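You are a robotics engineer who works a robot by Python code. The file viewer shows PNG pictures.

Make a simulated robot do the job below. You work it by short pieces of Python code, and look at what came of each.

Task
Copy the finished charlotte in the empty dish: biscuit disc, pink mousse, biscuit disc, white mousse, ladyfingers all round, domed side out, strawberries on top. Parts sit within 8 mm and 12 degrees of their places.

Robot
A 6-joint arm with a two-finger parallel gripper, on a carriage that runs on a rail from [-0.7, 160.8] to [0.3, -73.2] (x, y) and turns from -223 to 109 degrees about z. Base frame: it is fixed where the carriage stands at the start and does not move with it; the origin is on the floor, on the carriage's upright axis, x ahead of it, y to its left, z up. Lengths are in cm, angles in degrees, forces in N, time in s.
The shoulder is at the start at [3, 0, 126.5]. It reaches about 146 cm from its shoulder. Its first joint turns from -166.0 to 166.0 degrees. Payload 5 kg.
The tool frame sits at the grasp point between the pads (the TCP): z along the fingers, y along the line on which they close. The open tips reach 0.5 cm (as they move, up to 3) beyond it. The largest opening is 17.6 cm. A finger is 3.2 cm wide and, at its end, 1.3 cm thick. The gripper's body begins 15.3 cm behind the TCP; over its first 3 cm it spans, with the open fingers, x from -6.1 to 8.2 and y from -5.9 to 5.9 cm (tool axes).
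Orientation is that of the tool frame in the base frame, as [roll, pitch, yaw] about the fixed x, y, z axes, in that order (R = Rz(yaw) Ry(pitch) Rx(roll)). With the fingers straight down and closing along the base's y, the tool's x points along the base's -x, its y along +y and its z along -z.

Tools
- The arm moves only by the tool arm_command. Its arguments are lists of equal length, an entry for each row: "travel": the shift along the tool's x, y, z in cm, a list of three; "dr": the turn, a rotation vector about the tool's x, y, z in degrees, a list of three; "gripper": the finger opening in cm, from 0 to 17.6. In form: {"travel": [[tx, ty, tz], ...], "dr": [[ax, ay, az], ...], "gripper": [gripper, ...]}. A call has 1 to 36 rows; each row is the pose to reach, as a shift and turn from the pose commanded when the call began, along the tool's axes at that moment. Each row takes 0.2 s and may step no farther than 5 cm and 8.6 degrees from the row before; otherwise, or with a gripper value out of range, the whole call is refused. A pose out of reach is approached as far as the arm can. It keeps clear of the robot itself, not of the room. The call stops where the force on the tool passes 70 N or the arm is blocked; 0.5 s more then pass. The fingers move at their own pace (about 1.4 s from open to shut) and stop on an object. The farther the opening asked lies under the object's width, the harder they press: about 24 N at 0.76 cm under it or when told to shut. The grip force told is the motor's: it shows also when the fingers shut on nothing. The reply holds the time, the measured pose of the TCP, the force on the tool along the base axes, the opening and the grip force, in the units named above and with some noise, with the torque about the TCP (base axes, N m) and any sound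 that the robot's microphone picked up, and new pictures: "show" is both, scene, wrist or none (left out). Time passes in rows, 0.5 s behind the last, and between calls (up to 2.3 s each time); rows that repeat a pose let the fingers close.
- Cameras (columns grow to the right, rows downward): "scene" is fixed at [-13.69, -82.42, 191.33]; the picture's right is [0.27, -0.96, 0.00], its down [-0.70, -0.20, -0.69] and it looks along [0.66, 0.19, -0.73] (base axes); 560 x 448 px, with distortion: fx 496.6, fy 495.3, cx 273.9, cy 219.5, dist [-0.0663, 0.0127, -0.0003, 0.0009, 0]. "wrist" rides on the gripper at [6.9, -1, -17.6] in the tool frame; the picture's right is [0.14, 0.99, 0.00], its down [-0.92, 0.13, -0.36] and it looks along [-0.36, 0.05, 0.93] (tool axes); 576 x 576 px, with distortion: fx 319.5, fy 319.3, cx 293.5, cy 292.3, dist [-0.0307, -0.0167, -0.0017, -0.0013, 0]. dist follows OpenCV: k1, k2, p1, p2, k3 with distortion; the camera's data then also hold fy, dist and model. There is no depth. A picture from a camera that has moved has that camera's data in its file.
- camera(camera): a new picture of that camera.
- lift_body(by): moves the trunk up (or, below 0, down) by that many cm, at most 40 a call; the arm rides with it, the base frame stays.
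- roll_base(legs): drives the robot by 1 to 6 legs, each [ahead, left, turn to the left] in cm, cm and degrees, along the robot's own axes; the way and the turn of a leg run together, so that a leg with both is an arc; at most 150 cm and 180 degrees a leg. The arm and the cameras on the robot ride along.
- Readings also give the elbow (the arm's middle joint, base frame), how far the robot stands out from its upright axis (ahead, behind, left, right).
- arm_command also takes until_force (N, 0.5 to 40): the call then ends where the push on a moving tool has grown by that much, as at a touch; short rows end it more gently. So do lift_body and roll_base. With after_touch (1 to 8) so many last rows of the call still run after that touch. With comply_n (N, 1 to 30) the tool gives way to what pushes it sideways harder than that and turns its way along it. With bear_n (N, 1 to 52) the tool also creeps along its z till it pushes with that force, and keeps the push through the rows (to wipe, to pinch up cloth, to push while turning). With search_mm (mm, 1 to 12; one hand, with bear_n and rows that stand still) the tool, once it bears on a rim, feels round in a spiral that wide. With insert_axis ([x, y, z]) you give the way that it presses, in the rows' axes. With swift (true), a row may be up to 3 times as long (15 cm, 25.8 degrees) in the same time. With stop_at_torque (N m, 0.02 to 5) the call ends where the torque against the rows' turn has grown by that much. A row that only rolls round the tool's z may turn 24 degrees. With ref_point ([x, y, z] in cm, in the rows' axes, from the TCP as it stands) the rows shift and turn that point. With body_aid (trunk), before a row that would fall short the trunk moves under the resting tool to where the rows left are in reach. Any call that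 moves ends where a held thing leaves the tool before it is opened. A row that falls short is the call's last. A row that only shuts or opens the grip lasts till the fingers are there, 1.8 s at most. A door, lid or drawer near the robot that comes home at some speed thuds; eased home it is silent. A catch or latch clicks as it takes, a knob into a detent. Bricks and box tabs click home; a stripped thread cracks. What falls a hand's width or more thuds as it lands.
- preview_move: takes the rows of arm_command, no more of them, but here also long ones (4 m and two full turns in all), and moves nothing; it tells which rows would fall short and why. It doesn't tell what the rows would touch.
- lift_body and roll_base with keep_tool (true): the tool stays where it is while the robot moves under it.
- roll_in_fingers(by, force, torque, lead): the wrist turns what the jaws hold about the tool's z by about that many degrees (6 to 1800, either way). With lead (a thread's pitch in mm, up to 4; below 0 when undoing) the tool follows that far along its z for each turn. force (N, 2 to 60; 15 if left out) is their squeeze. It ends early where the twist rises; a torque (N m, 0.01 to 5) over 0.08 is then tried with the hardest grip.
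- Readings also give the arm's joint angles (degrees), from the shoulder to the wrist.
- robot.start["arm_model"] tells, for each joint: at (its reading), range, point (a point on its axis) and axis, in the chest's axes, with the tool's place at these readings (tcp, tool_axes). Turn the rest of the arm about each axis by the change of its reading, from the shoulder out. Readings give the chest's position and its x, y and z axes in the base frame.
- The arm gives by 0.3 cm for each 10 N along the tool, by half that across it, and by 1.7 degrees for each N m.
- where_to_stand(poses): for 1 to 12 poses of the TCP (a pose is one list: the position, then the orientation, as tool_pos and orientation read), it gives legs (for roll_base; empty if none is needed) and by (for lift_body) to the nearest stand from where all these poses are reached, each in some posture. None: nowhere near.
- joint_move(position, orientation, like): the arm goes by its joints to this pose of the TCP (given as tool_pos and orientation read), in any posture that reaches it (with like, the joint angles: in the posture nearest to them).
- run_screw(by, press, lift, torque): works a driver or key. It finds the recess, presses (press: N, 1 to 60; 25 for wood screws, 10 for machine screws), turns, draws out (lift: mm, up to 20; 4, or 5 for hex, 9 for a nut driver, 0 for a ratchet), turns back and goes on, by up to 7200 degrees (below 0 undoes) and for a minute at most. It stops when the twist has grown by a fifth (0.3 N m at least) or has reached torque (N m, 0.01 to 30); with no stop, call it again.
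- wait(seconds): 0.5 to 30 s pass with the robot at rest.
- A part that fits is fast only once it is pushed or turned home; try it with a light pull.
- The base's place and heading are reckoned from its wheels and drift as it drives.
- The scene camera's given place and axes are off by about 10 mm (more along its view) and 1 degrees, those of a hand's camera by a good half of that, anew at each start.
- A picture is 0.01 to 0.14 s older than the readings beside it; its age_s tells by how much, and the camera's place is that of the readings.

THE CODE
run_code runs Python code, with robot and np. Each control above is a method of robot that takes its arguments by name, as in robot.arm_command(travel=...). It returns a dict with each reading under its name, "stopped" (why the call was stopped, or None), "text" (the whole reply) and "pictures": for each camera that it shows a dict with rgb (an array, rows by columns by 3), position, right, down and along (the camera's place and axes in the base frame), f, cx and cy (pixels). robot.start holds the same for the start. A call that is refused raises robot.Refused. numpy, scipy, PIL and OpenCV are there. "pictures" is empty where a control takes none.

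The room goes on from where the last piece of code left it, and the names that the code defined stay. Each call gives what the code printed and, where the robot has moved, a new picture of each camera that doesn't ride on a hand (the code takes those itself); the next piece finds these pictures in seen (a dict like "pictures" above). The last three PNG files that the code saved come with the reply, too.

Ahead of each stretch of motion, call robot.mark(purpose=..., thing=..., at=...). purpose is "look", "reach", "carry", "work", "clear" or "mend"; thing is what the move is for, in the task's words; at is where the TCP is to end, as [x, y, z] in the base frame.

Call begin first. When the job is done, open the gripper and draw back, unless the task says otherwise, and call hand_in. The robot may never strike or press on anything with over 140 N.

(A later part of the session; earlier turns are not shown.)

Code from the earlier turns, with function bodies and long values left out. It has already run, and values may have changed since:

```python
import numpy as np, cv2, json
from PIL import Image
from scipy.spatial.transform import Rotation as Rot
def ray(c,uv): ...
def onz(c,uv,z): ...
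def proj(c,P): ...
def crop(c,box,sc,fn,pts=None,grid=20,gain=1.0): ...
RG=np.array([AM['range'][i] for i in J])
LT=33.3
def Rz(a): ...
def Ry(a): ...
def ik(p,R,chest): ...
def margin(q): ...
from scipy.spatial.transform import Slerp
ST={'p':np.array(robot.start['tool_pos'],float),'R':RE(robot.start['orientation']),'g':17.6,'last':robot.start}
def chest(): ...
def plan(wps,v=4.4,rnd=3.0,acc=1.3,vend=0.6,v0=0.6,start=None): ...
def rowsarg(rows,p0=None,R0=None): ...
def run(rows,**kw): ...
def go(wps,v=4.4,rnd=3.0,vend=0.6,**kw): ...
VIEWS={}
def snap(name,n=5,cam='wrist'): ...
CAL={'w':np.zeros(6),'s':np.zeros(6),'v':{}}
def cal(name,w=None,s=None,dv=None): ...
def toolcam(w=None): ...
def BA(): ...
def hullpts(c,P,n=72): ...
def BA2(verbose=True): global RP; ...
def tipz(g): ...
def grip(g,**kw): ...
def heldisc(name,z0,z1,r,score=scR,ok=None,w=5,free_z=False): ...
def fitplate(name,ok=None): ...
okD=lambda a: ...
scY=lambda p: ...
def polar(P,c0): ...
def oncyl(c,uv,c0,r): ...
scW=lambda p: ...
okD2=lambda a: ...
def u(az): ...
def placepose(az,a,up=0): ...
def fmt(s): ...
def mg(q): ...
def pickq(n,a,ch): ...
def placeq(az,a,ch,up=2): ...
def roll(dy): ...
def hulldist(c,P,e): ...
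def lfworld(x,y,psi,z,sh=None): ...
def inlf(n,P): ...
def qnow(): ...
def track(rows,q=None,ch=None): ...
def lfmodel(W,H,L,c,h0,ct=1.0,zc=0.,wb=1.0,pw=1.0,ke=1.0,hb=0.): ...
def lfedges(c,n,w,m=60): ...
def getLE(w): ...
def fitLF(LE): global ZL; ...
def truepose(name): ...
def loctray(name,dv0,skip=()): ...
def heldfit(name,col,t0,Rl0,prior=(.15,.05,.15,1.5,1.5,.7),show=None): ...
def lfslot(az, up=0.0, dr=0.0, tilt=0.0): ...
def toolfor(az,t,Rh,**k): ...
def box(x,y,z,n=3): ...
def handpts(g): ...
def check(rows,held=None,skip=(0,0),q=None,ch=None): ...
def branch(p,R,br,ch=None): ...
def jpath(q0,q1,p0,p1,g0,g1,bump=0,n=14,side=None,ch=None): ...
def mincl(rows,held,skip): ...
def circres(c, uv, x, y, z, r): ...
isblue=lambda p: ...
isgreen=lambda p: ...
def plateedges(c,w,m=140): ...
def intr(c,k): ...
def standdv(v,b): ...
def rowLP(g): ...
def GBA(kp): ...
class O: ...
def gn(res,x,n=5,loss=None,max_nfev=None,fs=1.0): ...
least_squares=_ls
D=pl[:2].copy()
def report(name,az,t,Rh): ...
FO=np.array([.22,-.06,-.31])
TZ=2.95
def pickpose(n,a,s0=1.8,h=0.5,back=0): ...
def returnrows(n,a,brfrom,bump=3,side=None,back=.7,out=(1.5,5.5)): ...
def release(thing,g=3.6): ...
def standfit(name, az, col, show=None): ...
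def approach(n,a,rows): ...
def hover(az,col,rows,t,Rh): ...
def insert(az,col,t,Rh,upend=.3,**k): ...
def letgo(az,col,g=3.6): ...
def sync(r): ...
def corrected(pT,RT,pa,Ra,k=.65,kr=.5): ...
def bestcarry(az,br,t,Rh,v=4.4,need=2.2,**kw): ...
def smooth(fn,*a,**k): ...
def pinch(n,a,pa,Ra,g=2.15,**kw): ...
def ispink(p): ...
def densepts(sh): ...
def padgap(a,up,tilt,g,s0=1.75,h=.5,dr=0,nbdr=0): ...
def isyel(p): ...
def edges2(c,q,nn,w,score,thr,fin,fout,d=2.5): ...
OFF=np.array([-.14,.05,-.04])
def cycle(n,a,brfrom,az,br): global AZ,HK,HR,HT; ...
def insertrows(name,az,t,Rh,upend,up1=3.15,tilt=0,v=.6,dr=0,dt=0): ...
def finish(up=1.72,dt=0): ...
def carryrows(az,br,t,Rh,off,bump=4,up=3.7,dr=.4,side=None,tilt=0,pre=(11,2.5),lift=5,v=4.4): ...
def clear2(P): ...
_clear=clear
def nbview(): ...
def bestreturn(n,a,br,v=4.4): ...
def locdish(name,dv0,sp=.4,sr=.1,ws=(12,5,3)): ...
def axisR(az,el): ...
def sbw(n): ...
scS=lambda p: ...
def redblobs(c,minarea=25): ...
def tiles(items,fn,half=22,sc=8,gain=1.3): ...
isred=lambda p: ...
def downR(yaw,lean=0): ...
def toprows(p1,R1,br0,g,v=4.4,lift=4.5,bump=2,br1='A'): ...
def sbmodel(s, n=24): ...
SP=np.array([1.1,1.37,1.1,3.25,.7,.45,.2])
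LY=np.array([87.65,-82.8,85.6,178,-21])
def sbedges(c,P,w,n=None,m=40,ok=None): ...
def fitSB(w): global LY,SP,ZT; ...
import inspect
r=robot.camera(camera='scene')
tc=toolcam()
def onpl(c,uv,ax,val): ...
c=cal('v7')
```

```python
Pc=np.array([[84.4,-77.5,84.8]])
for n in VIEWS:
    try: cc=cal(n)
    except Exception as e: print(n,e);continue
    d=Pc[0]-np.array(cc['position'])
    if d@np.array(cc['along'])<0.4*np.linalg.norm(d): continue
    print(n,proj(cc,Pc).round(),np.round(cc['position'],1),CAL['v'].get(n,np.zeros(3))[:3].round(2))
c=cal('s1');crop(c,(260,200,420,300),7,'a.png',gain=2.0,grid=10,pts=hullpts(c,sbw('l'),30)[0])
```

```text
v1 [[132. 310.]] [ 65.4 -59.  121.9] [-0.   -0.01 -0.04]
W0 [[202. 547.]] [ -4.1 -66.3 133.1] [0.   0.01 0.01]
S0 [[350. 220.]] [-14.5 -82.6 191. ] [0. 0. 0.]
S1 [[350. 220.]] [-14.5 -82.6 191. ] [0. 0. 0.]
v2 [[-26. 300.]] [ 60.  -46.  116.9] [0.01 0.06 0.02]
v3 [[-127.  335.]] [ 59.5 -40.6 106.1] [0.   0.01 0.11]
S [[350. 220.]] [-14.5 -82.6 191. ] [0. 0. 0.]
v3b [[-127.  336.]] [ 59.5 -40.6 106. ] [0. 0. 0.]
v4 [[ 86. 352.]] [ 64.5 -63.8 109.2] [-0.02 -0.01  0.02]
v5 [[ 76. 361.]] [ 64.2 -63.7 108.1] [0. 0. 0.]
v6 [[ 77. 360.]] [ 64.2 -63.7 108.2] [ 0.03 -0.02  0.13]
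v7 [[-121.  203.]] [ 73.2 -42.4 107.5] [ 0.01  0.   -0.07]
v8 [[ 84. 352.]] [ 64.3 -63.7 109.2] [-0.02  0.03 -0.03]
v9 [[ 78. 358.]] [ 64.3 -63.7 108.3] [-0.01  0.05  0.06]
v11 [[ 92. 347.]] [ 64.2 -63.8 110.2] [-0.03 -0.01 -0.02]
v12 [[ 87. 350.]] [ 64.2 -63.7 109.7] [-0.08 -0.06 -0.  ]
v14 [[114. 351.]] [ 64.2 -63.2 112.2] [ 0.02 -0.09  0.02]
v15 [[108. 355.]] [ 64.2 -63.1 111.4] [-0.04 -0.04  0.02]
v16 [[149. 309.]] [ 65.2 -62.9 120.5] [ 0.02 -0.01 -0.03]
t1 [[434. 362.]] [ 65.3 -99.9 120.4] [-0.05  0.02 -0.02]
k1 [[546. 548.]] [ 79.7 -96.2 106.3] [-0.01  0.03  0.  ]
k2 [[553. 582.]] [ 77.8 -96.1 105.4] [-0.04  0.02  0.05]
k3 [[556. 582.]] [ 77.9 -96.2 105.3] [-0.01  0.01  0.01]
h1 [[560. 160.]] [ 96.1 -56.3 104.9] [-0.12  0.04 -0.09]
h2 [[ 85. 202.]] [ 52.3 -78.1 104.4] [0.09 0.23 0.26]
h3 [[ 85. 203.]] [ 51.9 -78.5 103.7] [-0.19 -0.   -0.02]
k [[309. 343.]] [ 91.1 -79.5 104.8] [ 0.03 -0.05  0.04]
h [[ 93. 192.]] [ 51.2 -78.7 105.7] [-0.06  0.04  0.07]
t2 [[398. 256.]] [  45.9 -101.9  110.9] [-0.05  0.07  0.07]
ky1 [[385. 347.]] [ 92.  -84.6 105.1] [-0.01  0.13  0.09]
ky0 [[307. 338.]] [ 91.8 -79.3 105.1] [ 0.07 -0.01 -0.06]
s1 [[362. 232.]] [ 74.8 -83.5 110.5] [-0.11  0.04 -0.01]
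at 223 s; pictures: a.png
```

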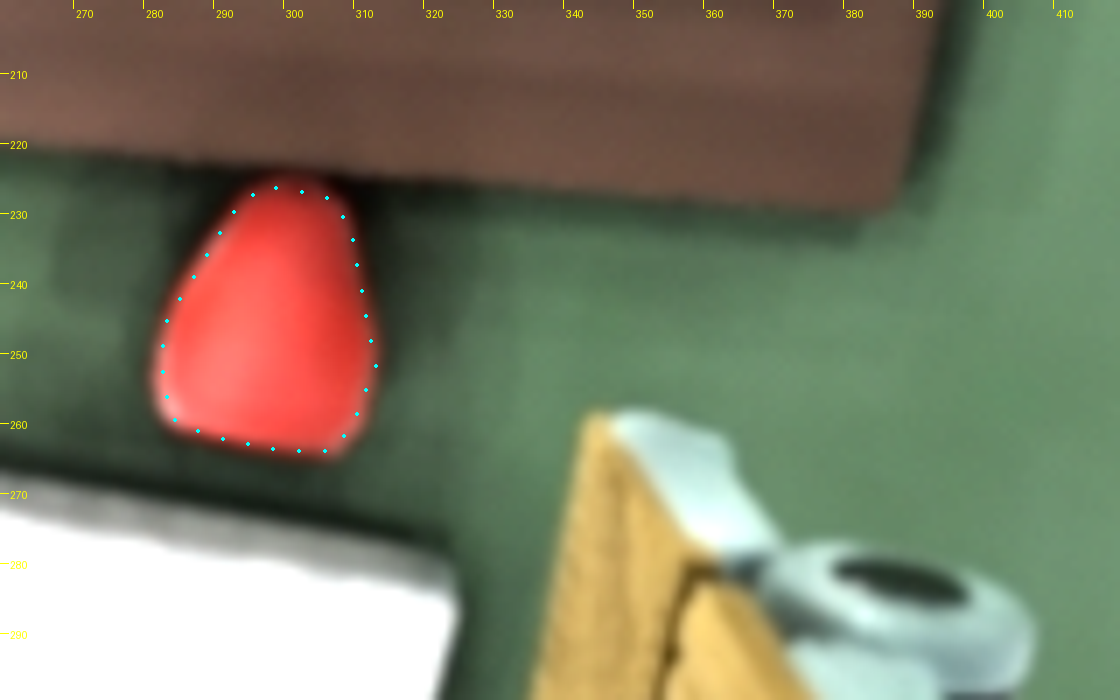

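```python
c=cal('s1');print([onz(c,[(386,230),(301,223.3),(260,220.5)],z).round(2).tolist() for z in(84.5,84.8,85.1)])
Pc=onz(c,[(386,230)],84.8)
ims=[]
for n in['ky0','ky1','k','t1','v16','v12']:
    cc=cal(n);m=proj(cc,Pc)[0];x,y=int(m[0]),int(m[1]);crop(cc,(x-25,y-25,x+25,y+25),8,'/tmp/t.png',pts=[m],gain=2.0,grid=10);ims.append(np.array(Image.open('/tmp/t.png')));print(n,m.round(1))
Image.fromarray(np.concatenate([np.concatenate(ims[:3],1),np.concatenate(ims[3:],1)],0)).save('a.png')
cc=cal('ky0');m=proj(cc,np.array([[86,-82.7,85]]))[0];print(m);x,y=int(m[0]),int(m[1]);crop(cc,(x-90,y-70,x+90,y+70),6,'b.png',gain=1.8,grid=10,pts=hullpts(cc,sbw('l'),30)[0])
```

```text
[[[84.11, -75.43, 84.5], [84.46, -82.7, 84.5], [84.65, -86.18, 84.5]], [[84.0, -75.52, 84.8], [84.34, -82.71, 84.8], [84.54, -86.15, 84.8]], [[83.89, -75.62, 85.1], [84.23, -82.72, 85.1], [84.43, -86.12, 85.1]]]
ky0 [336.2 336.9]
ky1 [413.3 346.1]
k [339.1 342.5]
t1 [448.9 362. ]
v16 [164.8 309.2]
v12 [108.2 351.9]
[224.53746632 346.85149734]
at 223 s; pictures: t.png, a.png, b.png
```

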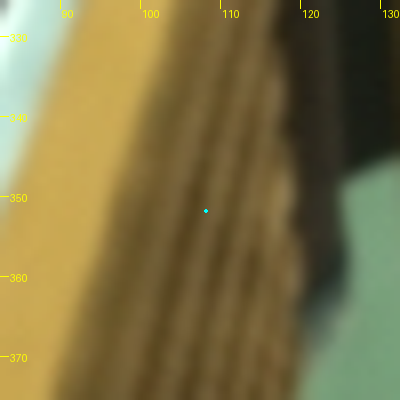

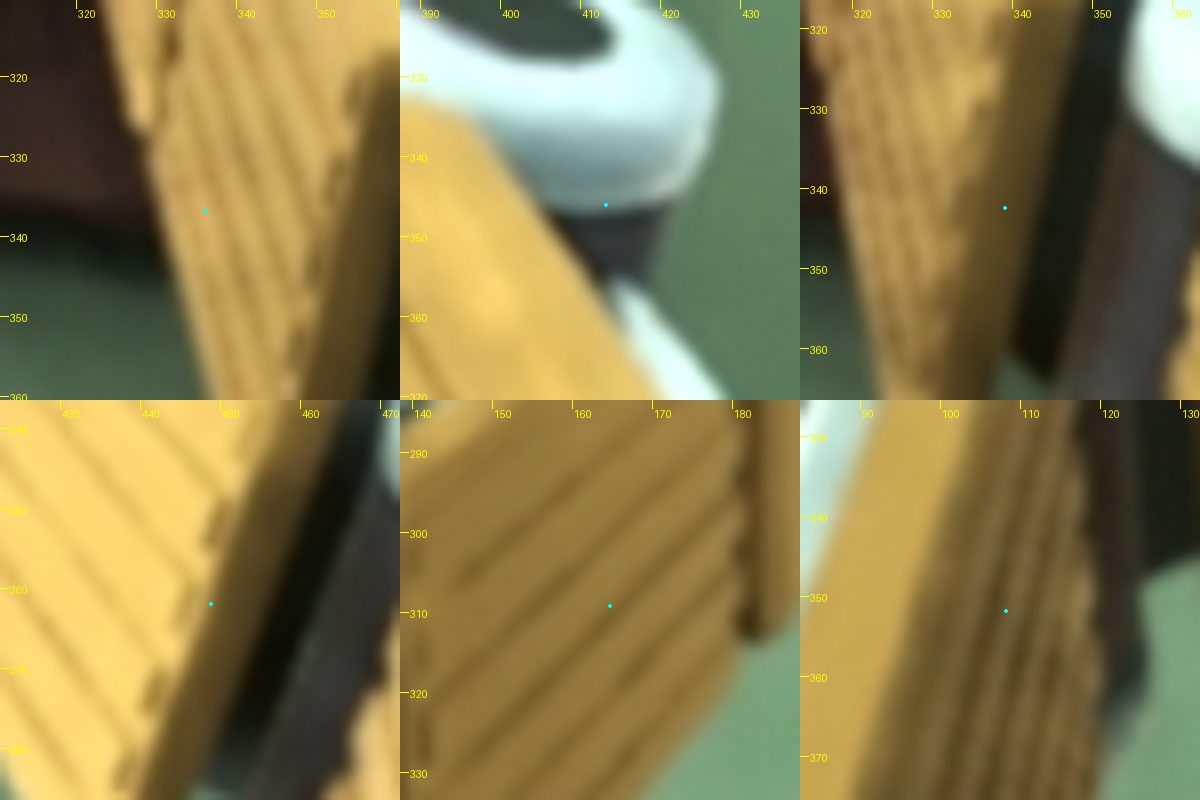

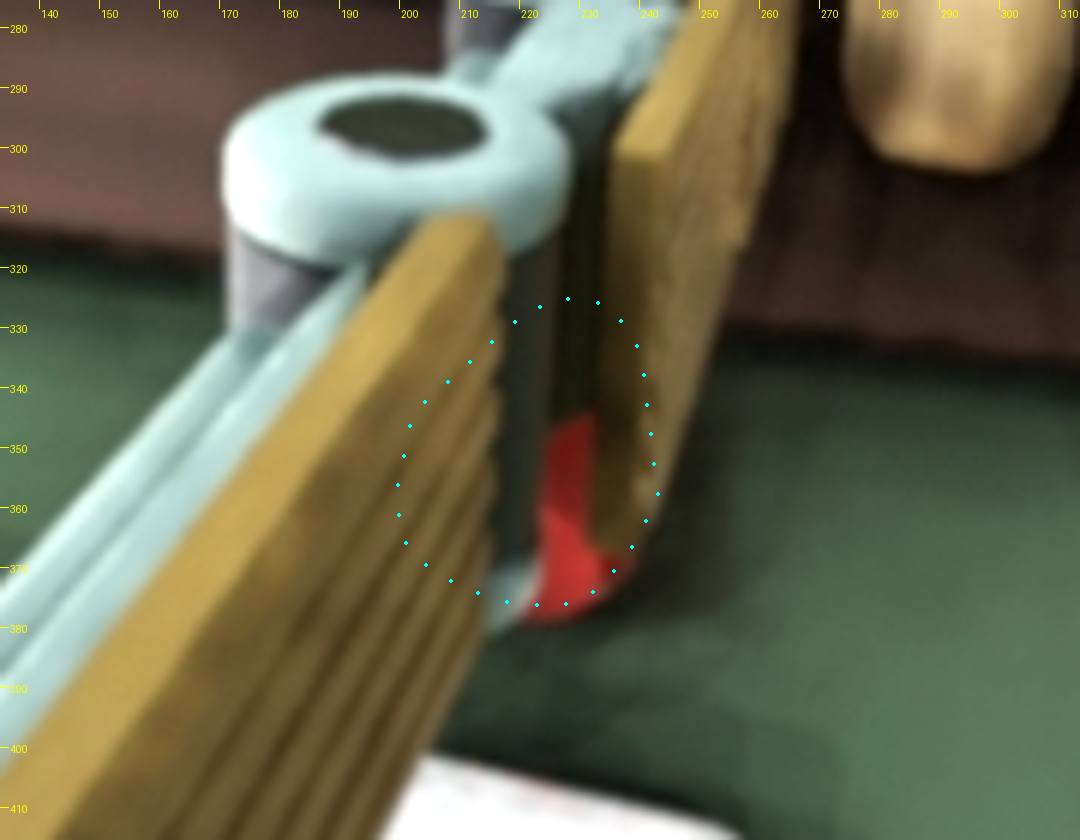

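```python
cc=cal('ky0')
crop(cc,(250,305,335,350),12,'a.png',gain=4.0,grid=5)
crop(cc,(90,290,175,335),12,'b.png',gain=3.0,grid=5)
for z in (84.05,84.3,84.5,84.8): print(z,onz(cc,[(260,331),(300,335.5),(150,316)],z).round(2).tolist())
c=cal('s1')
for z in (84.05,84.3,84.5,84.8): print(z,onz(c,[(386,230),(320,225),(260,220.5)],z).round(2).tolist())
```

```text
84.05 [[84.2, -80.73, 84.05], [84.05, -77.94, 84.05], [84.45, -88.38, 84.05]]
84.3 [[84.29, -80.72, 84.3], [84.14, -77.95, 84.3], [84.54, -88.28, 84.3]]
84.5 [[84.36, -80.7, 84.5], [84.22, -77.96, 84.5], [84.61, -88.19, 84.5]]
84.8 [[84.47, -80.68, 84.8], [84.33, -77.98, 84.8], [84.71, -88.06, 84.8]]
84.05 [[84.27, -75.29, 84.05], [84.57, -81.04, 84.05], [84.83, -86.23, 84.05]]
84.3 [[84.18, -75.37, 84.3], [84.47, -81.06, 84.3], [84.73, -86.2, 84.3]]
84.5 [[84.11, -75.43, 84.5], [84.4, -81.08, 84.5], [84.65, -86.18, 84.5]]
84.8 [[84.0, -75.52, 84.8], [84.29, -81.11, 84.8], [84.54, -86.15, 84.8]]
at 223 s; pictures: a.png, b.png
```

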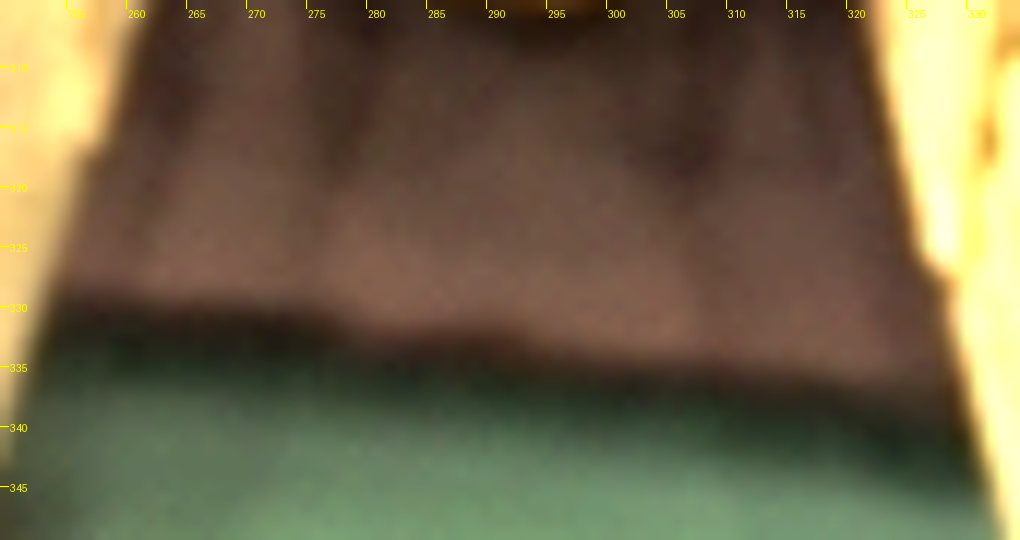

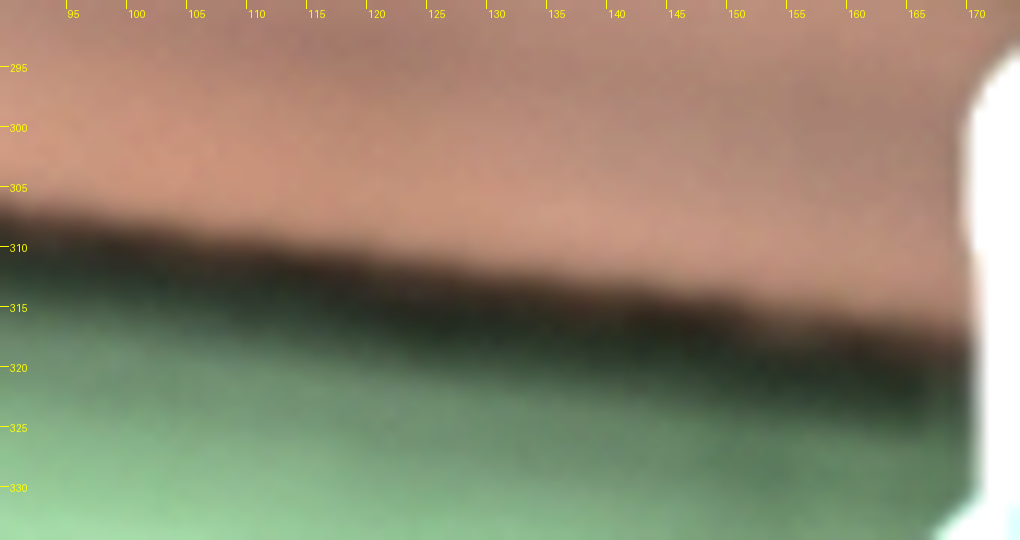

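```python
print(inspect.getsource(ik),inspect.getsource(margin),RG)
EQ=LY[:3]+axisR(*LY[3:])[:,2]*SP[2];print(EQ)
def toolat(P,R,x,d,g=2.65):
    # true TCP so that the point P lies x from the pad's middle (tool x) and d inside its tip
    return P-R@np.array([FO[0]+x,FO[1],tipz(g)+FO[2]-d])
print(FO,TZ)
for lam in(15,18,21,24,27):
    R=downR(-3.5,-lam);p=toolat(EQ,R,-.08,.45)
    print(lam,p.round(2),[np.round(branch(p+[0,0,h],R,'A'),1).tolist() for h in(0,4)])
for ring in(117.45,45.45,333.45,189.45,261.45):
  for da in(-30,0,30):
    az=ring+180+da;R=Rz(az)@Ry(83)@np.diag([-1.,1,-1]);P=np.r_[D[:2]+3.2*u(ring)[:2],94.95];p=toolat(P,R,-.08,.45)
    print(ring,az%360,R[:,0].round(2),[(np.round(q).tolist(),round(margin(q))) for q in ik(p,R,chest())])
```

```text
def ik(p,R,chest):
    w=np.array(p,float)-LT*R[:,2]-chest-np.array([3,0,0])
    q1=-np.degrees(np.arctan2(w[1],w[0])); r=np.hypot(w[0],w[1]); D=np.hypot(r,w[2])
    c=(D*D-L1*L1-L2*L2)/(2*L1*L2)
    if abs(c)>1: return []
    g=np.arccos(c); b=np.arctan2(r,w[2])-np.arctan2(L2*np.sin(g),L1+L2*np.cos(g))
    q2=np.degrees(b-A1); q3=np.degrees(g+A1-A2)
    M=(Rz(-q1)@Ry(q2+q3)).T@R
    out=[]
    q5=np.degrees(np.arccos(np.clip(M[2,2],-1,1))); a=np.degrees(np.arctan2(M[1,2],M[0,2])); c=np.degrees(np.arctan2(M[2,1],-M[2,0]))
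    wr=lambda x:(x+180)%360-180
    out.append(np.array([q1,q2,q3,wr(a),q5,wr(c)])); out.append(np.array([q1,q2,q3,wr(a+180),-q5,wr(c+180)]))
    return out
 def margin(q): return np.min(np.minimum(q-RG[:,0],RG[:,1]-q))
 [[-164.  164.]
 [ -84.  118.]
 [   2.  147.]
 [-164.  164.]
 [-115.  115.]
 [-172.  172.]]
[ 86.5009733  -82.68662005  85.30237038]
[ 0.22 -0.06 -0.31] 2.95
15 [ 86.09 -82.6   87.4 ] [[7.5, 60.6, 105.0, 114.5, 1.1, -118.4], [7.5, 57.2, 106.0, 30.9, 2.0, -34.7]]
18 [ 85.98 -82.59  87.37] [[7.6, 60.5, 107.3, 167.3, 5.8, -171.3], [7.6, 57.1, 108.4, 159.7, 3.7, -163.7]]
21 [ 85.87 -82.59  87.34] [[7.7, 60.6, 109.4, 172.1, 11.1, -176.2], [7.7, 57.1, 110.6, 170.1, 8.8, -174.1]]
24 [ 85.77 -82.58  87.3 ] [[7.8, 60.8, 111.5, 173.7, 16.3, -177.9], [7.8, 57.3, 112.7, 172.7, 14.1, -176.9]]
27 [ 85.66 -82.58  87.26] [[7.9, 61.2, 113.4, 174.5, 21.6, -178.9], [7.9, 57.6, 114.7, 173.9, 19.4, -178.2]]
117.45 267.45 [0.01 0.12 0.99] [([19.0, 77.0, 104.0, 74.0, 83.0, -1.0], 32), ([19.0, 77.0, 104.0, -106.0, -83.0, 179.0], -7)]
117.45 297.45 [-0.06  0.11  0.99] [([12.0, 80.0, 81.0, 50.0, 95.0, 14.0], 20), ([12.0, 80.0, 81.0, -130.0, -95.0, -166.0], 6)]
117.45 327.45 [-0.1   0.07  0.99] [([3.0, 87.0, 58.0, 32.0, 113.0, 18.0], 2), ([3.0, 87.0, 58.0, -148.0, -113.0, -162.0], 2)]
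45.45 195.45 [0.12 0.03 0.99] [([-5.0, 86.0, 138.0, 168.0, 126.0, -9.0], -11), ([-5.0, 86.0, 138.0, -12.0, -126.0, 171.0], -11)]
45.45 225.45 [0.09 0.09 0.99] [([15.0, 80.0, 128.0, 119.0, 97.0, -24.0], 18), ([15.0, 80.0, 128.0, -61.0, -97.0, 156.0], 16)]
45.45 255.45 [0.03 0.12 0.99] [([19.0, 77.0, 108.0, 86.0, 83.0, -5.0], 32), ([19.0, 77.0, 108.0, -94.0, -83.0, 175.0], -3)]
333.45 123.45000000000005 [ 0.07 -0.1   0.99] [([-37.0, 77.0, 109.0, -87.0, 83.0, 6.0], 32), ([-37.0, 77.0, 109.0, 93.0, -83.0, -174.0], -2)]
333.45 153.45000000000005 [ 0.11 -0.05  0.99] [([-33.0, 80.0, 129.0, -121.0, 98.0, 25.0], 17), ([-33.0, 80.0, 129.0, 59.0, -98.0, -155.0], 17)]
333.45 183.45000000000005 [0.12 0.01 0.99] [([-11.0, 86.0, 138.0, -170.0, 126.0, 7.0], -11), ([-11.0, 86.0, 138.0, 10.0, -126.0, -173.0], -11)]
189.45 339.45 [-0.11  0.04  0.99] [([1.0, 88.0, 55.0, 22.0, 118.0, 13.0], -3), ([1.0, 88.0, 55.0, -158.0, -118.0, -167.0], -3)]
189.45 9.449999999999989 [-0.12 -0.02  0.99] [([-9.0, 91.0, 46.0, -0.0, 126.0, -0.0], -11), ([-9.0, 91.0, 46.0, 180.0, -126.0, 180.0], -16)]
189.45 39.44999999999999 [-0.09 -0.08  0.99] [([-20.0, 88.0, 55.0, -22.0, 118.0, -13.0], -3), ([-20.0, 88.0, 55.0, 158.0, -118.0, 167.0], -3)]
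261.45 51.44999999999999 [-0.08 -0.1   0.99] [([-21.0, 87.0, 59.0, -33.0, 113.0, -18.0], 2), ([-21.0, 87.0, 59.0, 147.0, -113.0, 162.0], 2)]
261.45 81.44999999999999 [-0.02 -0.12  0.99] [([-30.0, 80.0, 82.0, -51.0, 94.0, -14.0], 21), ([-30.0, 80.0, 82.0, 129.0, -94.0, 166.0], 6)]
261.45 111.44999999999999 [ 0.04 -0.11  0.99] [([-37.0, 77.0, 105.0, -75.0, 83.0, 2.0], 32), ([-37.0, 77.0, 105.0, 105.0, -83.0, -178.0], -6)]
at 223 s; pictures: none, as the robot has not moved
```

```python
RP1=downR(-3.5,-21);pP1=toolat(EQ,RP1,-.08,.45)-OFF
pre1=pP1-2.2*RP1[:,2]
W=jpath(branch(ST['p'],ST['R'],'A'),branch(pre1,RP1,'B'),ST['p'],pre1,6.0,3.9,n=50)
idx=[3,13,30,42,47,49];rows=[W[i] for i in idx];rows[-1]=(pre1,RP1,3.9)
print(track(rows).round(1));tx=robot.preview_move(**rowsarg(rows))['text'];print(tx)
assert tx.startswith('every row')
robot.mark(purpose='reach',thing='strawberry',at=pP1.tolist())
run(rows)
snap('s2');CAL['v']['s2']=CAL['v']['s1'].copy()
c=cal('s2');crop(c,(220,200,380,340),7,'a.png',gain=1.6,grid=10,pts=hullpts(c,sbw('l'),30)[0])
```

```text
[[  7.7  54.9 106.1   8.8   6.5 -15.3]
 [  7.4  55.6 107.3   5.1   2.8 -11. ]
 [  7.3  56.9 109.1  -1.2  -3.5  -3.9]
 [  7.5  57.9 110.3  -5.8  -8.    1.3]
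 [  7.7  58.4 110.8  -7.6  -9.9   3.4]
 [  7.8  58.6 111.   -8.4 -10.6   4.2]]
every row is in reach
t 224.6 pos [85.19, -82.55, 89.5] ori [180.0, 20.8, 176.6] F [0.7, -0.4, -0.3] M [0.04, 0.0, 0.0] grip 3.98 0.0 q [8.0, 58.6, 0.0, 110.9, -9.2, -10.5, 4.8] chest [0.29, -72.24, 135.92]  
  >> joints allow a turn about the tool's z of: [170.0, -180.0]
   err [-0.04  0.04  0.07] [0.01 0.2  0.1 ]
at 225 s; pictures: scene, a.png
```

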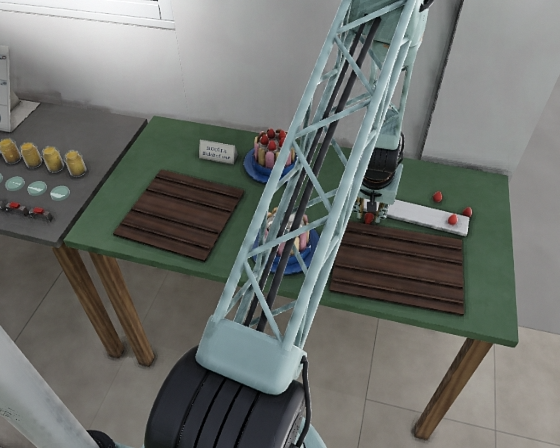

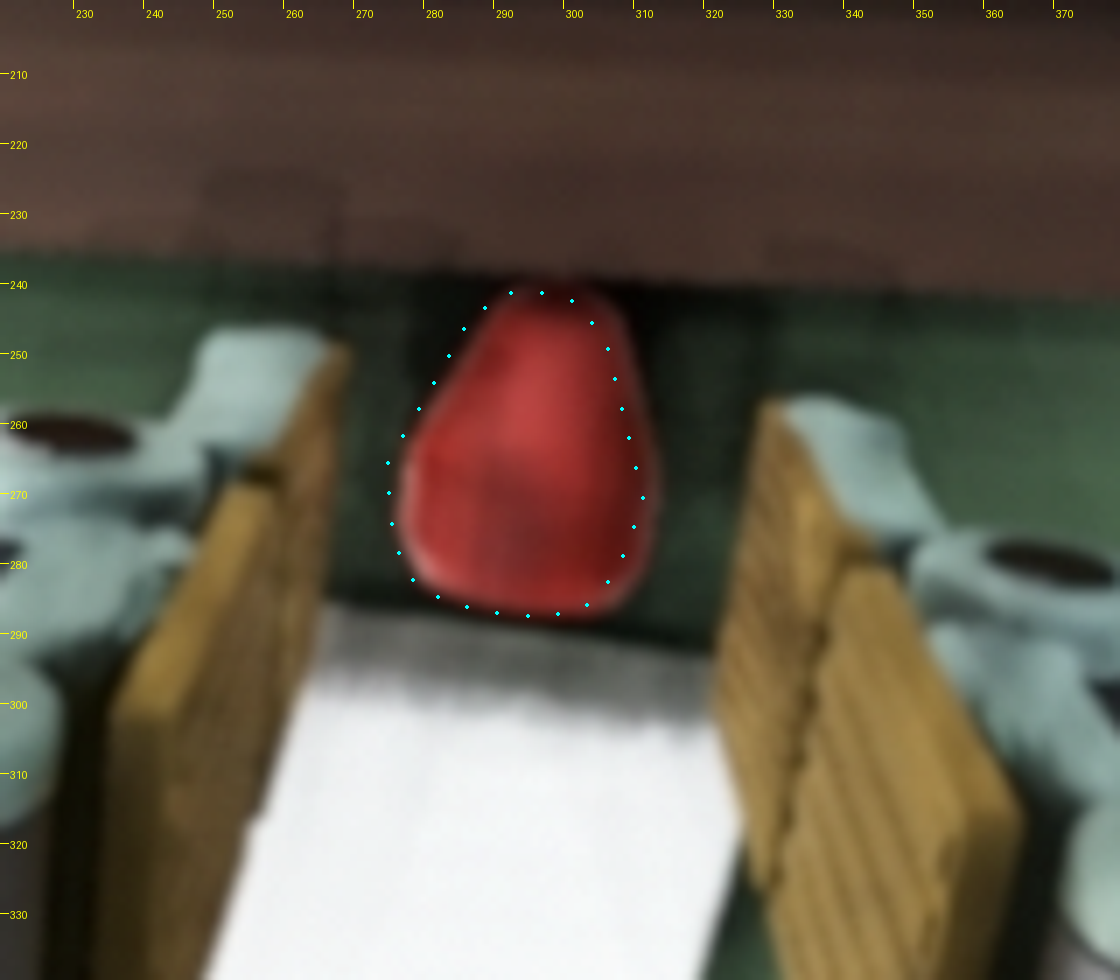

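```python
def locsb(name,n,dv0,P=None):
    dv=np.r_[dv0[:3],0,0,0].astype(float);d0=dv.copy();P=sbw(n) if P is None else P
    for w in(6,4,3):
        e=sbedges(cal(name,dv=dv),P,w,n,m=60)
        o=least_squares(lambda x:np.r_[hulldist(cal(name,dv=np.r_[x[:3],0,0,0]),P,e)-x[3],(x[:3]-d0[:3])/[.6,.6,.05]*.5,x[3]/.3],np.r_[dv[:3],0],loss='soft_l1',f_scale=.5);dv=np.r_[o.x[:3],0,0,0]
    CAL['v'][name]=dv;print('berry',name,o.x.round(2),len(e),np.median(np.abs(o.fun)).round(2));return e
e=locsb('s2','l',CAL['v']['s1'])
c=cal('s2');print(onz(c,[(260,236.7),(340,241)],84.67).round(2))
pa,Ra=truepose('s2');print(pa-ST['p'])
pT=toolat(EQ,RP1,-.08,.45);pc,Rc=corrected(pT,RP1,pa,Ra);print(pT,pc)
def padc(p,R,g): return np.array([p+R@np.array([FO[0]+a*1.58,FO[1]+s*(g/2+t),tipz(g)+FO[2]]) for a in(1,-1) for s in(1,-1) for t in(0,1.3)])
print(padc(pT,RP1,3.7).round(2))
```

```text
berry s2 [-0.1  -0.14 -0.01  0.24] 60 0.35
[[ 84.48 -85.34  84.67]
 [ 84.29 -79.78  84.67]]
[-0.05752189  0.06465133 -0.00251827]
[ 85.87341965 -82.5881251   87.3404785 ] [ 85.94331326 -82.65057873  87.34861903]
[[ 85.25 -80.76  84.22]
 [ 85.33 -79.46  84.22]
 [ 85.03 -84.45  84.22]
 [ 84.95 -85.75  84.22]
 [ 88.2  -80.94  85.36]
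 [ 88.28 -79.64  85.36]
 [ 87.97 -84.63  85.36]
 [ 87.89 -85.93  85.36]]
at 225 s; pictures: none, as the robot has not moved
```

```python
pT=toolat(EQ,RP1,-.08,.42);pc,Rc=corrected(pT,RP1,pa,Ra)
r=go([(pc,Rc,3.9)],v=1.0,vend=.3,until_force=3)
snap('s3');e=locsb('s3','l',CAL['v']['s2']);pa,Ra=truepose('s3');print('true-target',(pa-pT).round(2),'eq in tool',(Ra.T@(EQ-pa)-FO).round(2))
c=cal('s3');crop(c,(220,200,380,340),7,'a.png',gain=1.6,grid=10,pts=hullpts(c,sbw('l'),30)[0])
```

```text
t 226.4 pos [85.84, -82.51, 87.38] ori [180.0, 20.7, 176.6] F [0.5, 0.0, 0.6] M [-0.02, 0.01, 0.0] grip 3.98 0.0 q [8.0, 60.6, 0.0, 109.4, -8.8, -10.8, 4.5] chest [0.3, -72.23, 135.92] STOP stopped in row 3: the force on the tool changed by as much as was asked; the commanded pose now lies on the row's line, as far along as the tool got
  >> joints allow a turn about the tool's z of: [170.0, -180.0]
  >> stopped in row 3: the force on the tool changed by as much as was asked; the commanded pose now lies on the row's line, as far along as the tool got
berry s3 [ 0.06 -0.04  0.02 -0.05] 49 0.39
true-target [ 0.03 -0.   -0.07] eq in tool [-0.08 -0.01  2.39]
at 226 s; pictures: scene, a.png
```

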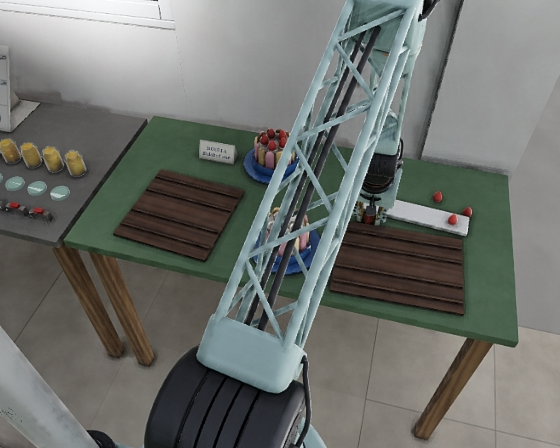

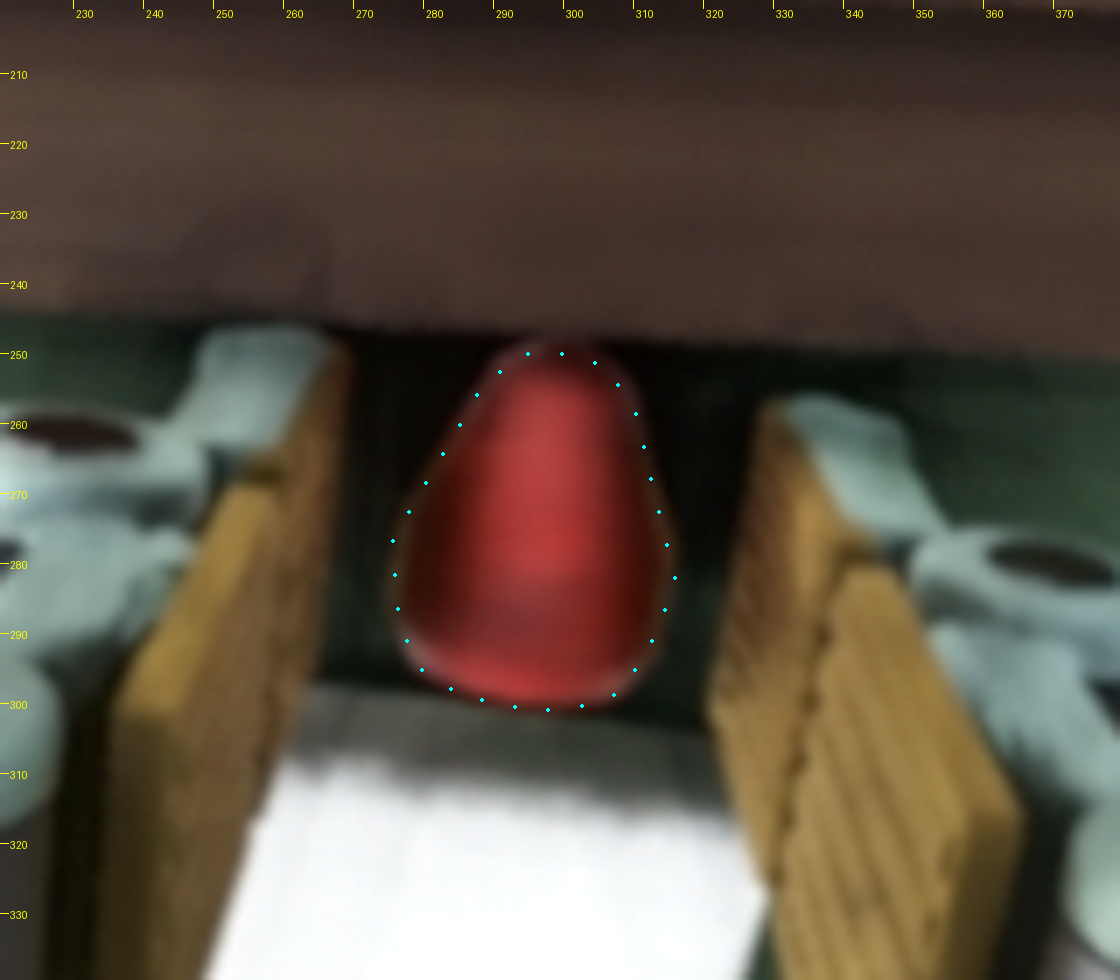

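```python
robot.mark(purpose='reach',thing='strawberry',at=ST['p'].tolist())
r=grip(2.3)
snap('s4');CAL['v']['s4']=CAL['v']['s3'].copy()
c=cal('s4');crop(c,(220,200,380,340),7,'a.png',gain=1.8,grid=10,pts=hullpts(c,sbw('l'),30)[0])
```

```text
t 227.1 pos [85.87, -82.54, 87.43] ori [180.0, 20.7, 176.6] F [-0.2, 0.6, -0.4] M [-0.02, 0.01, 0.01] grip 2.6 6.7 q [7.9, 60.6, 0.0, 109.4, -8.6, -10.9, 4.4] chest [0.3, -72.23, 135.92]  
  >> mean force: [0.2, 0.22, 0.07]
  >> joints allow a turn about the tool's z of: [170.0, -180.0]
   err [ 0.03 -0.03  0.05] [0. 0. 0.]
at 227 s; pictures: scene, a.png
```

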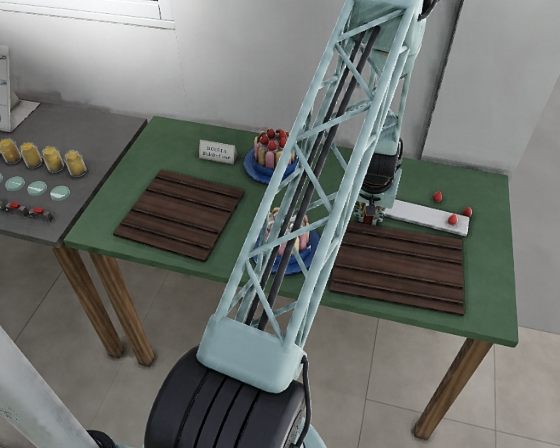

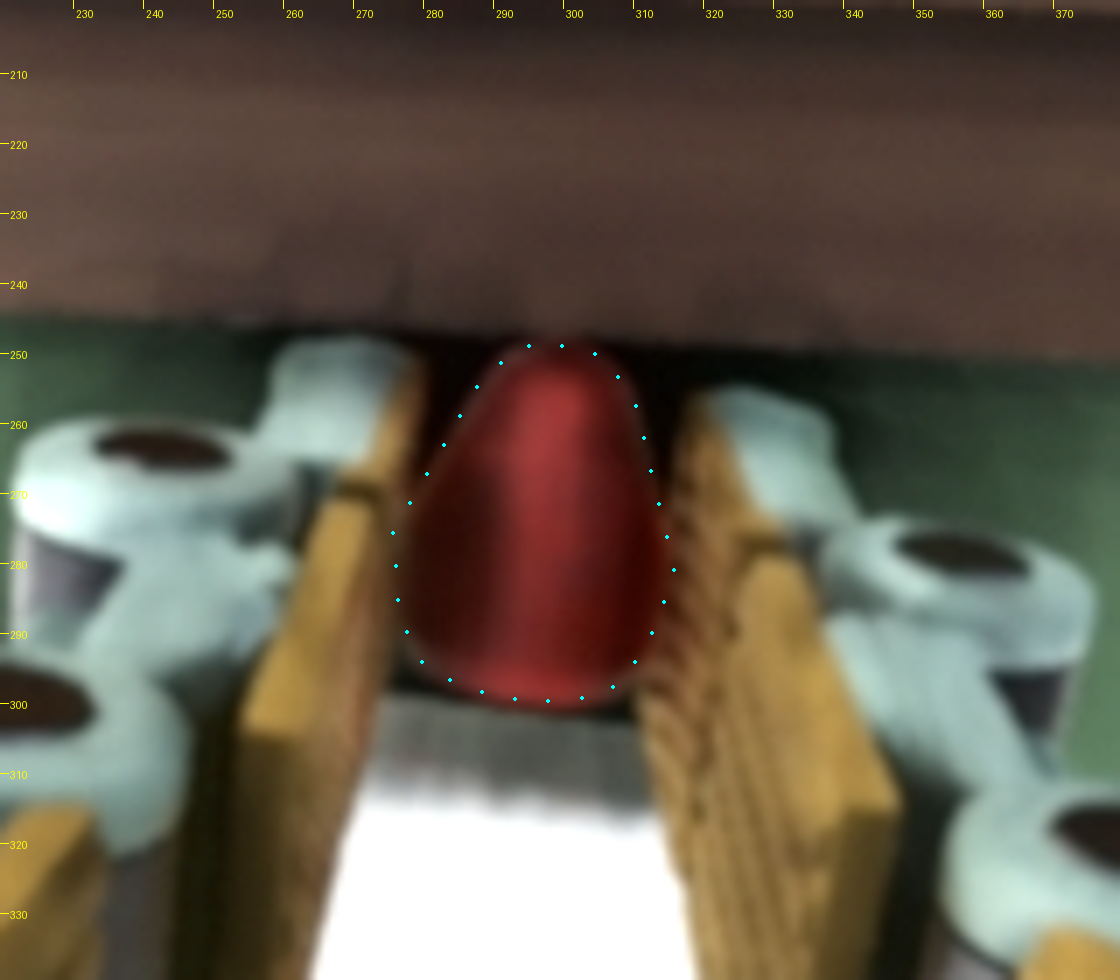

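```python
e=locsb('s4','l',CAL['v']['s3']);pa,Ra=truepose('s4')
HS=[Ra.T@(LY[:3]-pa),Ra.T@axisR(*LY[3:])[:,2]];print(HS)
ZM=92.82;RA=np.array([117.45,45.45,333.45,261.45,189.45]);RR=3.2
def ringc(az): return np.r_[D[:2]+RR*u(az)[:2],ZM]
def gridbox(xr,yr,zr,h=.2):
    ax=[np.linspace(a,b,max(2,int(abs(b-a)/h)+1)) for a,b in(xr,yr,zr)];G=np.stack(np.meshgrid(*ax,indexing='ij'),-1)
    m=np.zeros(G.shape[:3],bool);m[[0,-1]]=1;m[:,[0,-1]]=1;m[:,:,[0,-1]]=1;return G[m]
def fingerpts(g,h=.2,L=16):
    t=tipz(g);P=[]
    for s in(1,-1):
        P.append(gridbox((-1.6,1.6),(s*g/2,s*(g/2+1.3)),(t-4.9,t),h))
        for dz,r_,hw in((4.9,.95,1.85),(9.85,1.05,1.95)):
            if dz<L:
                a=np.linspace(0,2*np.pi,20,endpoint=False)
                P+=[np.c_[np.full(20,x),s*(g/2+1.65)+r_*np.cos(a),t-dz+r_*np.sin(a)] for x in np.linspace(-hw,hw,9)]
        if L>6: P+=[gridbox((-1.6,1.6),(s*g/2,s*(g/2+2.2)),(t-9.85,t-4.9),.35),gridbox((-1.9,1.9),(s*g/2,s*(g/2+3)),(t-L,t-10.5),.5)]
    return np.concatenate(P)+FO
def cakeclear(P,placed=()):
    d=P[:,:2]-D[:2];r=np.hypot(*d.T);out={}
    dr=np.maximum(5.42-r,r-6.55);dz=P[:,2]-93.95
    out['lf']=np.where((dr>0)&(dz>0),np.hypot(dr,dz),np.maximum(dr,dz)).min()
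    out['ring']=min(np.hypot(np.maximum(np.abs(np.hypot(*(P[:,:2]-ringc(a)[:2]).T)-1.65)-.1,0),np.maximum(P[:,2]-93.0,0)).min()-.32 for a in RA)
    zs=np.array([0,SP[2]*.4,SP[2],1.5,SP[3]-SP[5],3.1]);rs=np.array([SP[0],1.25,1.35,1.25,SP[4],.35])
    zz=np.linspace(0,3.1,32);rr=np.interp(zz,zs,rs)
    for k,c in enumerate(placed):
        q=np.hypot(*(P[:,:2]-c[:2]).T);m=(q<3.5)&(P[:,2]<c[2]+5)
        if m.any(): out['n%d'%k]=np.hypot(np.maximum(q[m,None]-rr,0),P[m,2,None]-c[2]-zz).min()-(np.maximum(np.interp(P[m,2]-c[2],zs,rs,right=0)-q[m],0).max())
    return {k:round(float(v),2) for k,v in out.items()}
def sidepose(ring,az,beta,drop):
    R=Rz(az)@Ry(beta)@np.diag([-1.,1,-1]);a=R@HS[1]
    com=HS[0]+HS[1]*.6;p=ringc(ring)+[0,0,drop+.6]-R@com;return p,R,np.degrees(np.arccos(a[2]))
for az in(285,297.45):
  for beta in(82,83,84,85):
    for drop in(.9,1.2):
        p,R,tau=sidepose(117.45,az,beta,drop);print(az,beta,drop,round(tau,1),cakeclear(fingerpts(3.3)@R.T+p))
```

```text
berry s4 [ 0.   -0.06  0.    0.19] 28 0.18
[array([-0.87873797, -0.05676268,  2.20969089]), array([ 0.99678446,  0.00124231, -0.08011993])]
285 82 0.9 3.4 {'lf': 0.09, 'ring': -0.15}
285 82 1.2 3.4 {'lf': 0.22, 'ring': 0.15}
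285 83 0.9 2.4 {'lf': -0.05, 'ring': -0.15}
285 83 1.2 2.4 {'lf': 0.22, 'ring': 0.15}
285 84 0.9 1.4 {'lf': -0.2, 'ring': -0.14}
285 84 1.2 1.4 {'lf': 0.1, 'ring': 0.16}
285 85 0.9 0.4 {'lf': -0.35, 'ring': -0.14}
285 85 1.2 0.4 {'lf': -0.05, 'ring': 0.16}
297.45 82 0.9 3.4 {'lf': 0.09, 'ring': -0.15}
297.45 82 1.2 3.4 {'lf': 0.39, 'ring': 0.15}
297.45 83 0.9 2.4 {'lf': -0.05, 'ring': -0.15}
297.45 83 1.2 2.4 {'lf': 0.25, 'ring': 0.15}
297.45 84 0.9 1.4 {'lf': -0.2, 'ring': -0.14}
297.45 84 1.2 1.4 {'lf': 0.1, 'ring': 0.16}
297.45 85 0.9 0.4 {'lf': -0.35, 'ring': -0.14}
297.45 85 1.2 0.4 {'lf': -0.05, 'ring': 0.16}
at 227 s; pictures: none, as the robot has not moved
```

```python
pF,RF,tau=sidepose(117.45,297.45,82.5,1.22);print(pF,tau)
def sidecarry(v=4.0):
    p0=ST['p']+[0.3,0,4];R0=ST['R'];pm=pF-OFF+[0,0,4];g=ST['g']
    W=[(p0,R0,g)]+jpath(branch(p0,R0,'B'),branch(pm,RF,'A'),p0,pm,g,g,3.5);W[-1]=(pm,RF,g)
    rows=plan(W,rnd=2.5,vend=.4,v=v);Q=check(rows,None,skip=(3,0));tx=robot.preview_move(**rowsarg(rows))['text'];print(tx);assert tx.startswith('every row');return rows
rows=smooth(sidecarry);Q=track(rows)
for (p,R,g),q in zip(rows,Q):
    P=handpts(g)@R.T+p;print(p.round(1),q.round(),{k:round(float(v),1) for k,v in _clear(P).items() if v<8},(p-LT*R[:,2]).round())
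```

```text
[ 70.15273752 -60.70707385  95.20041404] 2.905408396630553
rows 20 margin 20.0 dqmax [2. 3. 2. 9. 8. 5.] end [12. 77. 84. 50. 95. 15.] {'cake': (2.0, 12), 'tray': (5.0, 3), 'straw': (4.5, 3)}
every row is in reach
 min q5 1.1
[ 85.9 -82.5  88.6] [  8.  59. 110.  -9. -10.   5.] {'table': 1.0, 'tray': -0.7, 'straw': -2.1} [ 74. -82. 120.]
[ 85.9 -82.3  91.1] [  7.  57. 110. -10.  -7.   7.] {'table': 3.5, 'tray': 1.5, 'straw': -0.5} [ 75. -82. 122.]
[ 84.7 -80.6  93. ] [  6.  55. 109.  -1.   1.   3.] {'table': 5.5, 'tray': 3.5, 'straw': 1.6} [ 76. -80. 125.]
[ 83.4 -78.8  94.5] [  5.  54. 107.   0.   9.   8.] {'table': 7.0, 'tray': 5.0, 'straw': 3.2} [ 78. -78. 127.]
[ 82.2 -77.1  95.7] [  4.  53. 105.   4.  17.   8.] {'tray': 6.3, 'straw': 4.6} [ 80. -78. 129.]
[ 81.1 -75.6  96.8] [  4.  53. 103.   9.  25.   9.] {'cake': 7.8, 'tray': 7.4, 'straw': 6.3} [ 81. -78. 130.]
[ 80.  -74.1  97.7] [  4.  54. 100.  13.  32.  10.] {'cake': 6.1} [ 83. -78. 131.]
[ 79.  -72.7  98.4] [ 5. 54. 98. 17. 38. 10.] {'cake': 4.6} [ 84. -79. 131.]
[ 78.  -71.4  98.9] [ 6. 55. 96. 20. 45. 11.] {'cake': 3.6} [ 85. -80. 130.]
[ 77.1 -70.1  99.3] [ 6. 56. 94. 24. 51. 11.] {'cake': 3.3} [ 86. -82. 129.]
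[ 76.2 -68.9  99.5] [ 7. 58. 93. 27. 56. 12.] {'cake': 2.9} [ 87. -83. 128.]
[ 75.4 -67.8  99.7] [ 8. 60. 91. 30. 62. 12.] {'cake': 2.0} [ 88. -85. 126.]
[ 74.6 -66.6  99.7] [ 9. 62. 90. 34. 67. 13.] {'cake': 2.0} [ 88. -86. 123.]
[ 73.8 -65.6  99.7] [10. 64. 88. 37. 72. 13.] {'cake': 2.1} [ 88. -87. 120.]
[ 73.  -64.5  99.7] [11. 67. 87. 40. 77. 13.] {'cake': 2.3} [ 88. -88. 117.]
[ 72.3 -63.5  99.6] [11. 69. 86. 42. 82. 14.] {'cake': 2.4} [ 88. -89. 114.]
[ 71.5 -62.5  99.5] [12. 72. 85. 45. 87. 14.] {'cake': 2.6} [ 87. -90. 110.]
[ 70.9 -61.6  99.4] [12. 74. 84. 48. 91. 15.] {'cake': 2.8} [ 86. -90. 107.]
[ 70.5 -61.   99.3] [12. 76. 84. 49. 94. 15.] {'cake': 2.9} [ 86. -90. 105.]
[ 70.3 -60.8  99.2] [12. 77. 84. 50. 95. 15.] {'cake': 3.0, 'straw': 7.7} [ 86. -90. 104.]
at 227 s; pictures: scene
```

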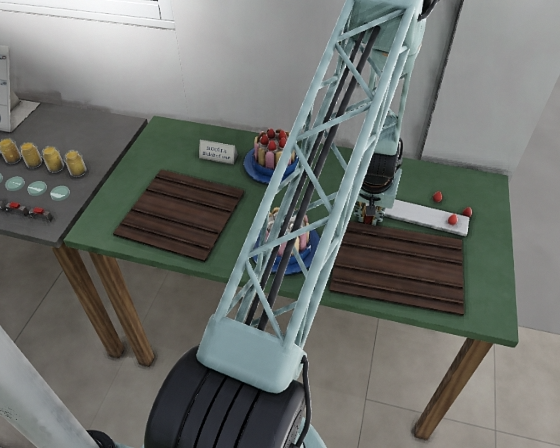

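```python
def retime(rows,t):
    A=[(ST['p'],ST['R'],ST['g'])]+list(rows);n=np.arange(len(A))-1.;sl=Slerp(n,Rot.from_matrix([a[1] for a in A]));PP=np.array([a[0] for a in A])
    return [(np.array([np.interp(x,n,PP[:,k]) for k in range(3)]),sl(x).as_matrix(),float(np.interp(x,n,[a[2] for a in A]))) for x in t]
t=np.arange(len(rows),dtype=float);t[:5]+=[0,.14,.26,.18,.09]
rows2=retime(rows,t);print(track(rows2)[:6].round(1));tx=robot.preview_move(**rowsarg(rows2))['text'];print(tx);assert tx.startswith('every row')
robot.mark(purpose='carry',thing='strawberry',at=(pF-OFF).tolist())
r=run(rows2)
snap('s5');CAL['v']['s5']=np.zeros(6);c=cal('s5')
a=np.linspace(0,2*np.pi,16,endpoint=False)
def ringpts(r_=1.05,z=0): return np.concatenate([ringc(k)+np.c_[r_*np.cos(a),r_*np.sin(a),np.full(16,z)] for k in RA])
Image.fromarray(c['rgb']).resize((1152,1152),Image.BICUBIC).save('a.png')
crop(c,(200,230,390,420),6,'b.png',gain=1.3,grid=10,pts=proj(c,ringpts()))
```

```text
[[  7.7  59.4 109.7  -8.9  -9.8   4.8]
 [  7.2  57.  109.8  -9.8  -6.1   7.2]
 [  5.5  55.  108.2  -1.4   3.3   4.9]
 [  4.6  54.  106.4   1.1  10.9   7.5]
 [  4.1  53.5 104.5   4.9  18.1   8.4]
 [  4.   53.3 102.6   8.7  24.8   9.1]]
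every row is in reach
t 231.7 pos [70.37, -60.74, 99.19] ori [177.7, -82.4, 119.8] F [-0.6, 0.3, 0.5] M [0.01, 0.01, -0.02] grip 2.6 5.7 q [12.4, 76.8, 0.0, 83.6, 49.9, 94.9, 14.6] chest [0.28, -72.23, 135.92]  
  >> joints allow a turn about the tool's z of: [150.0, -180.0]
   err [ 0.08  0.02 -0.05] [ 0.06 -0.31  0.07]
at 232 s; pictures: scene, a.png, b.png
```

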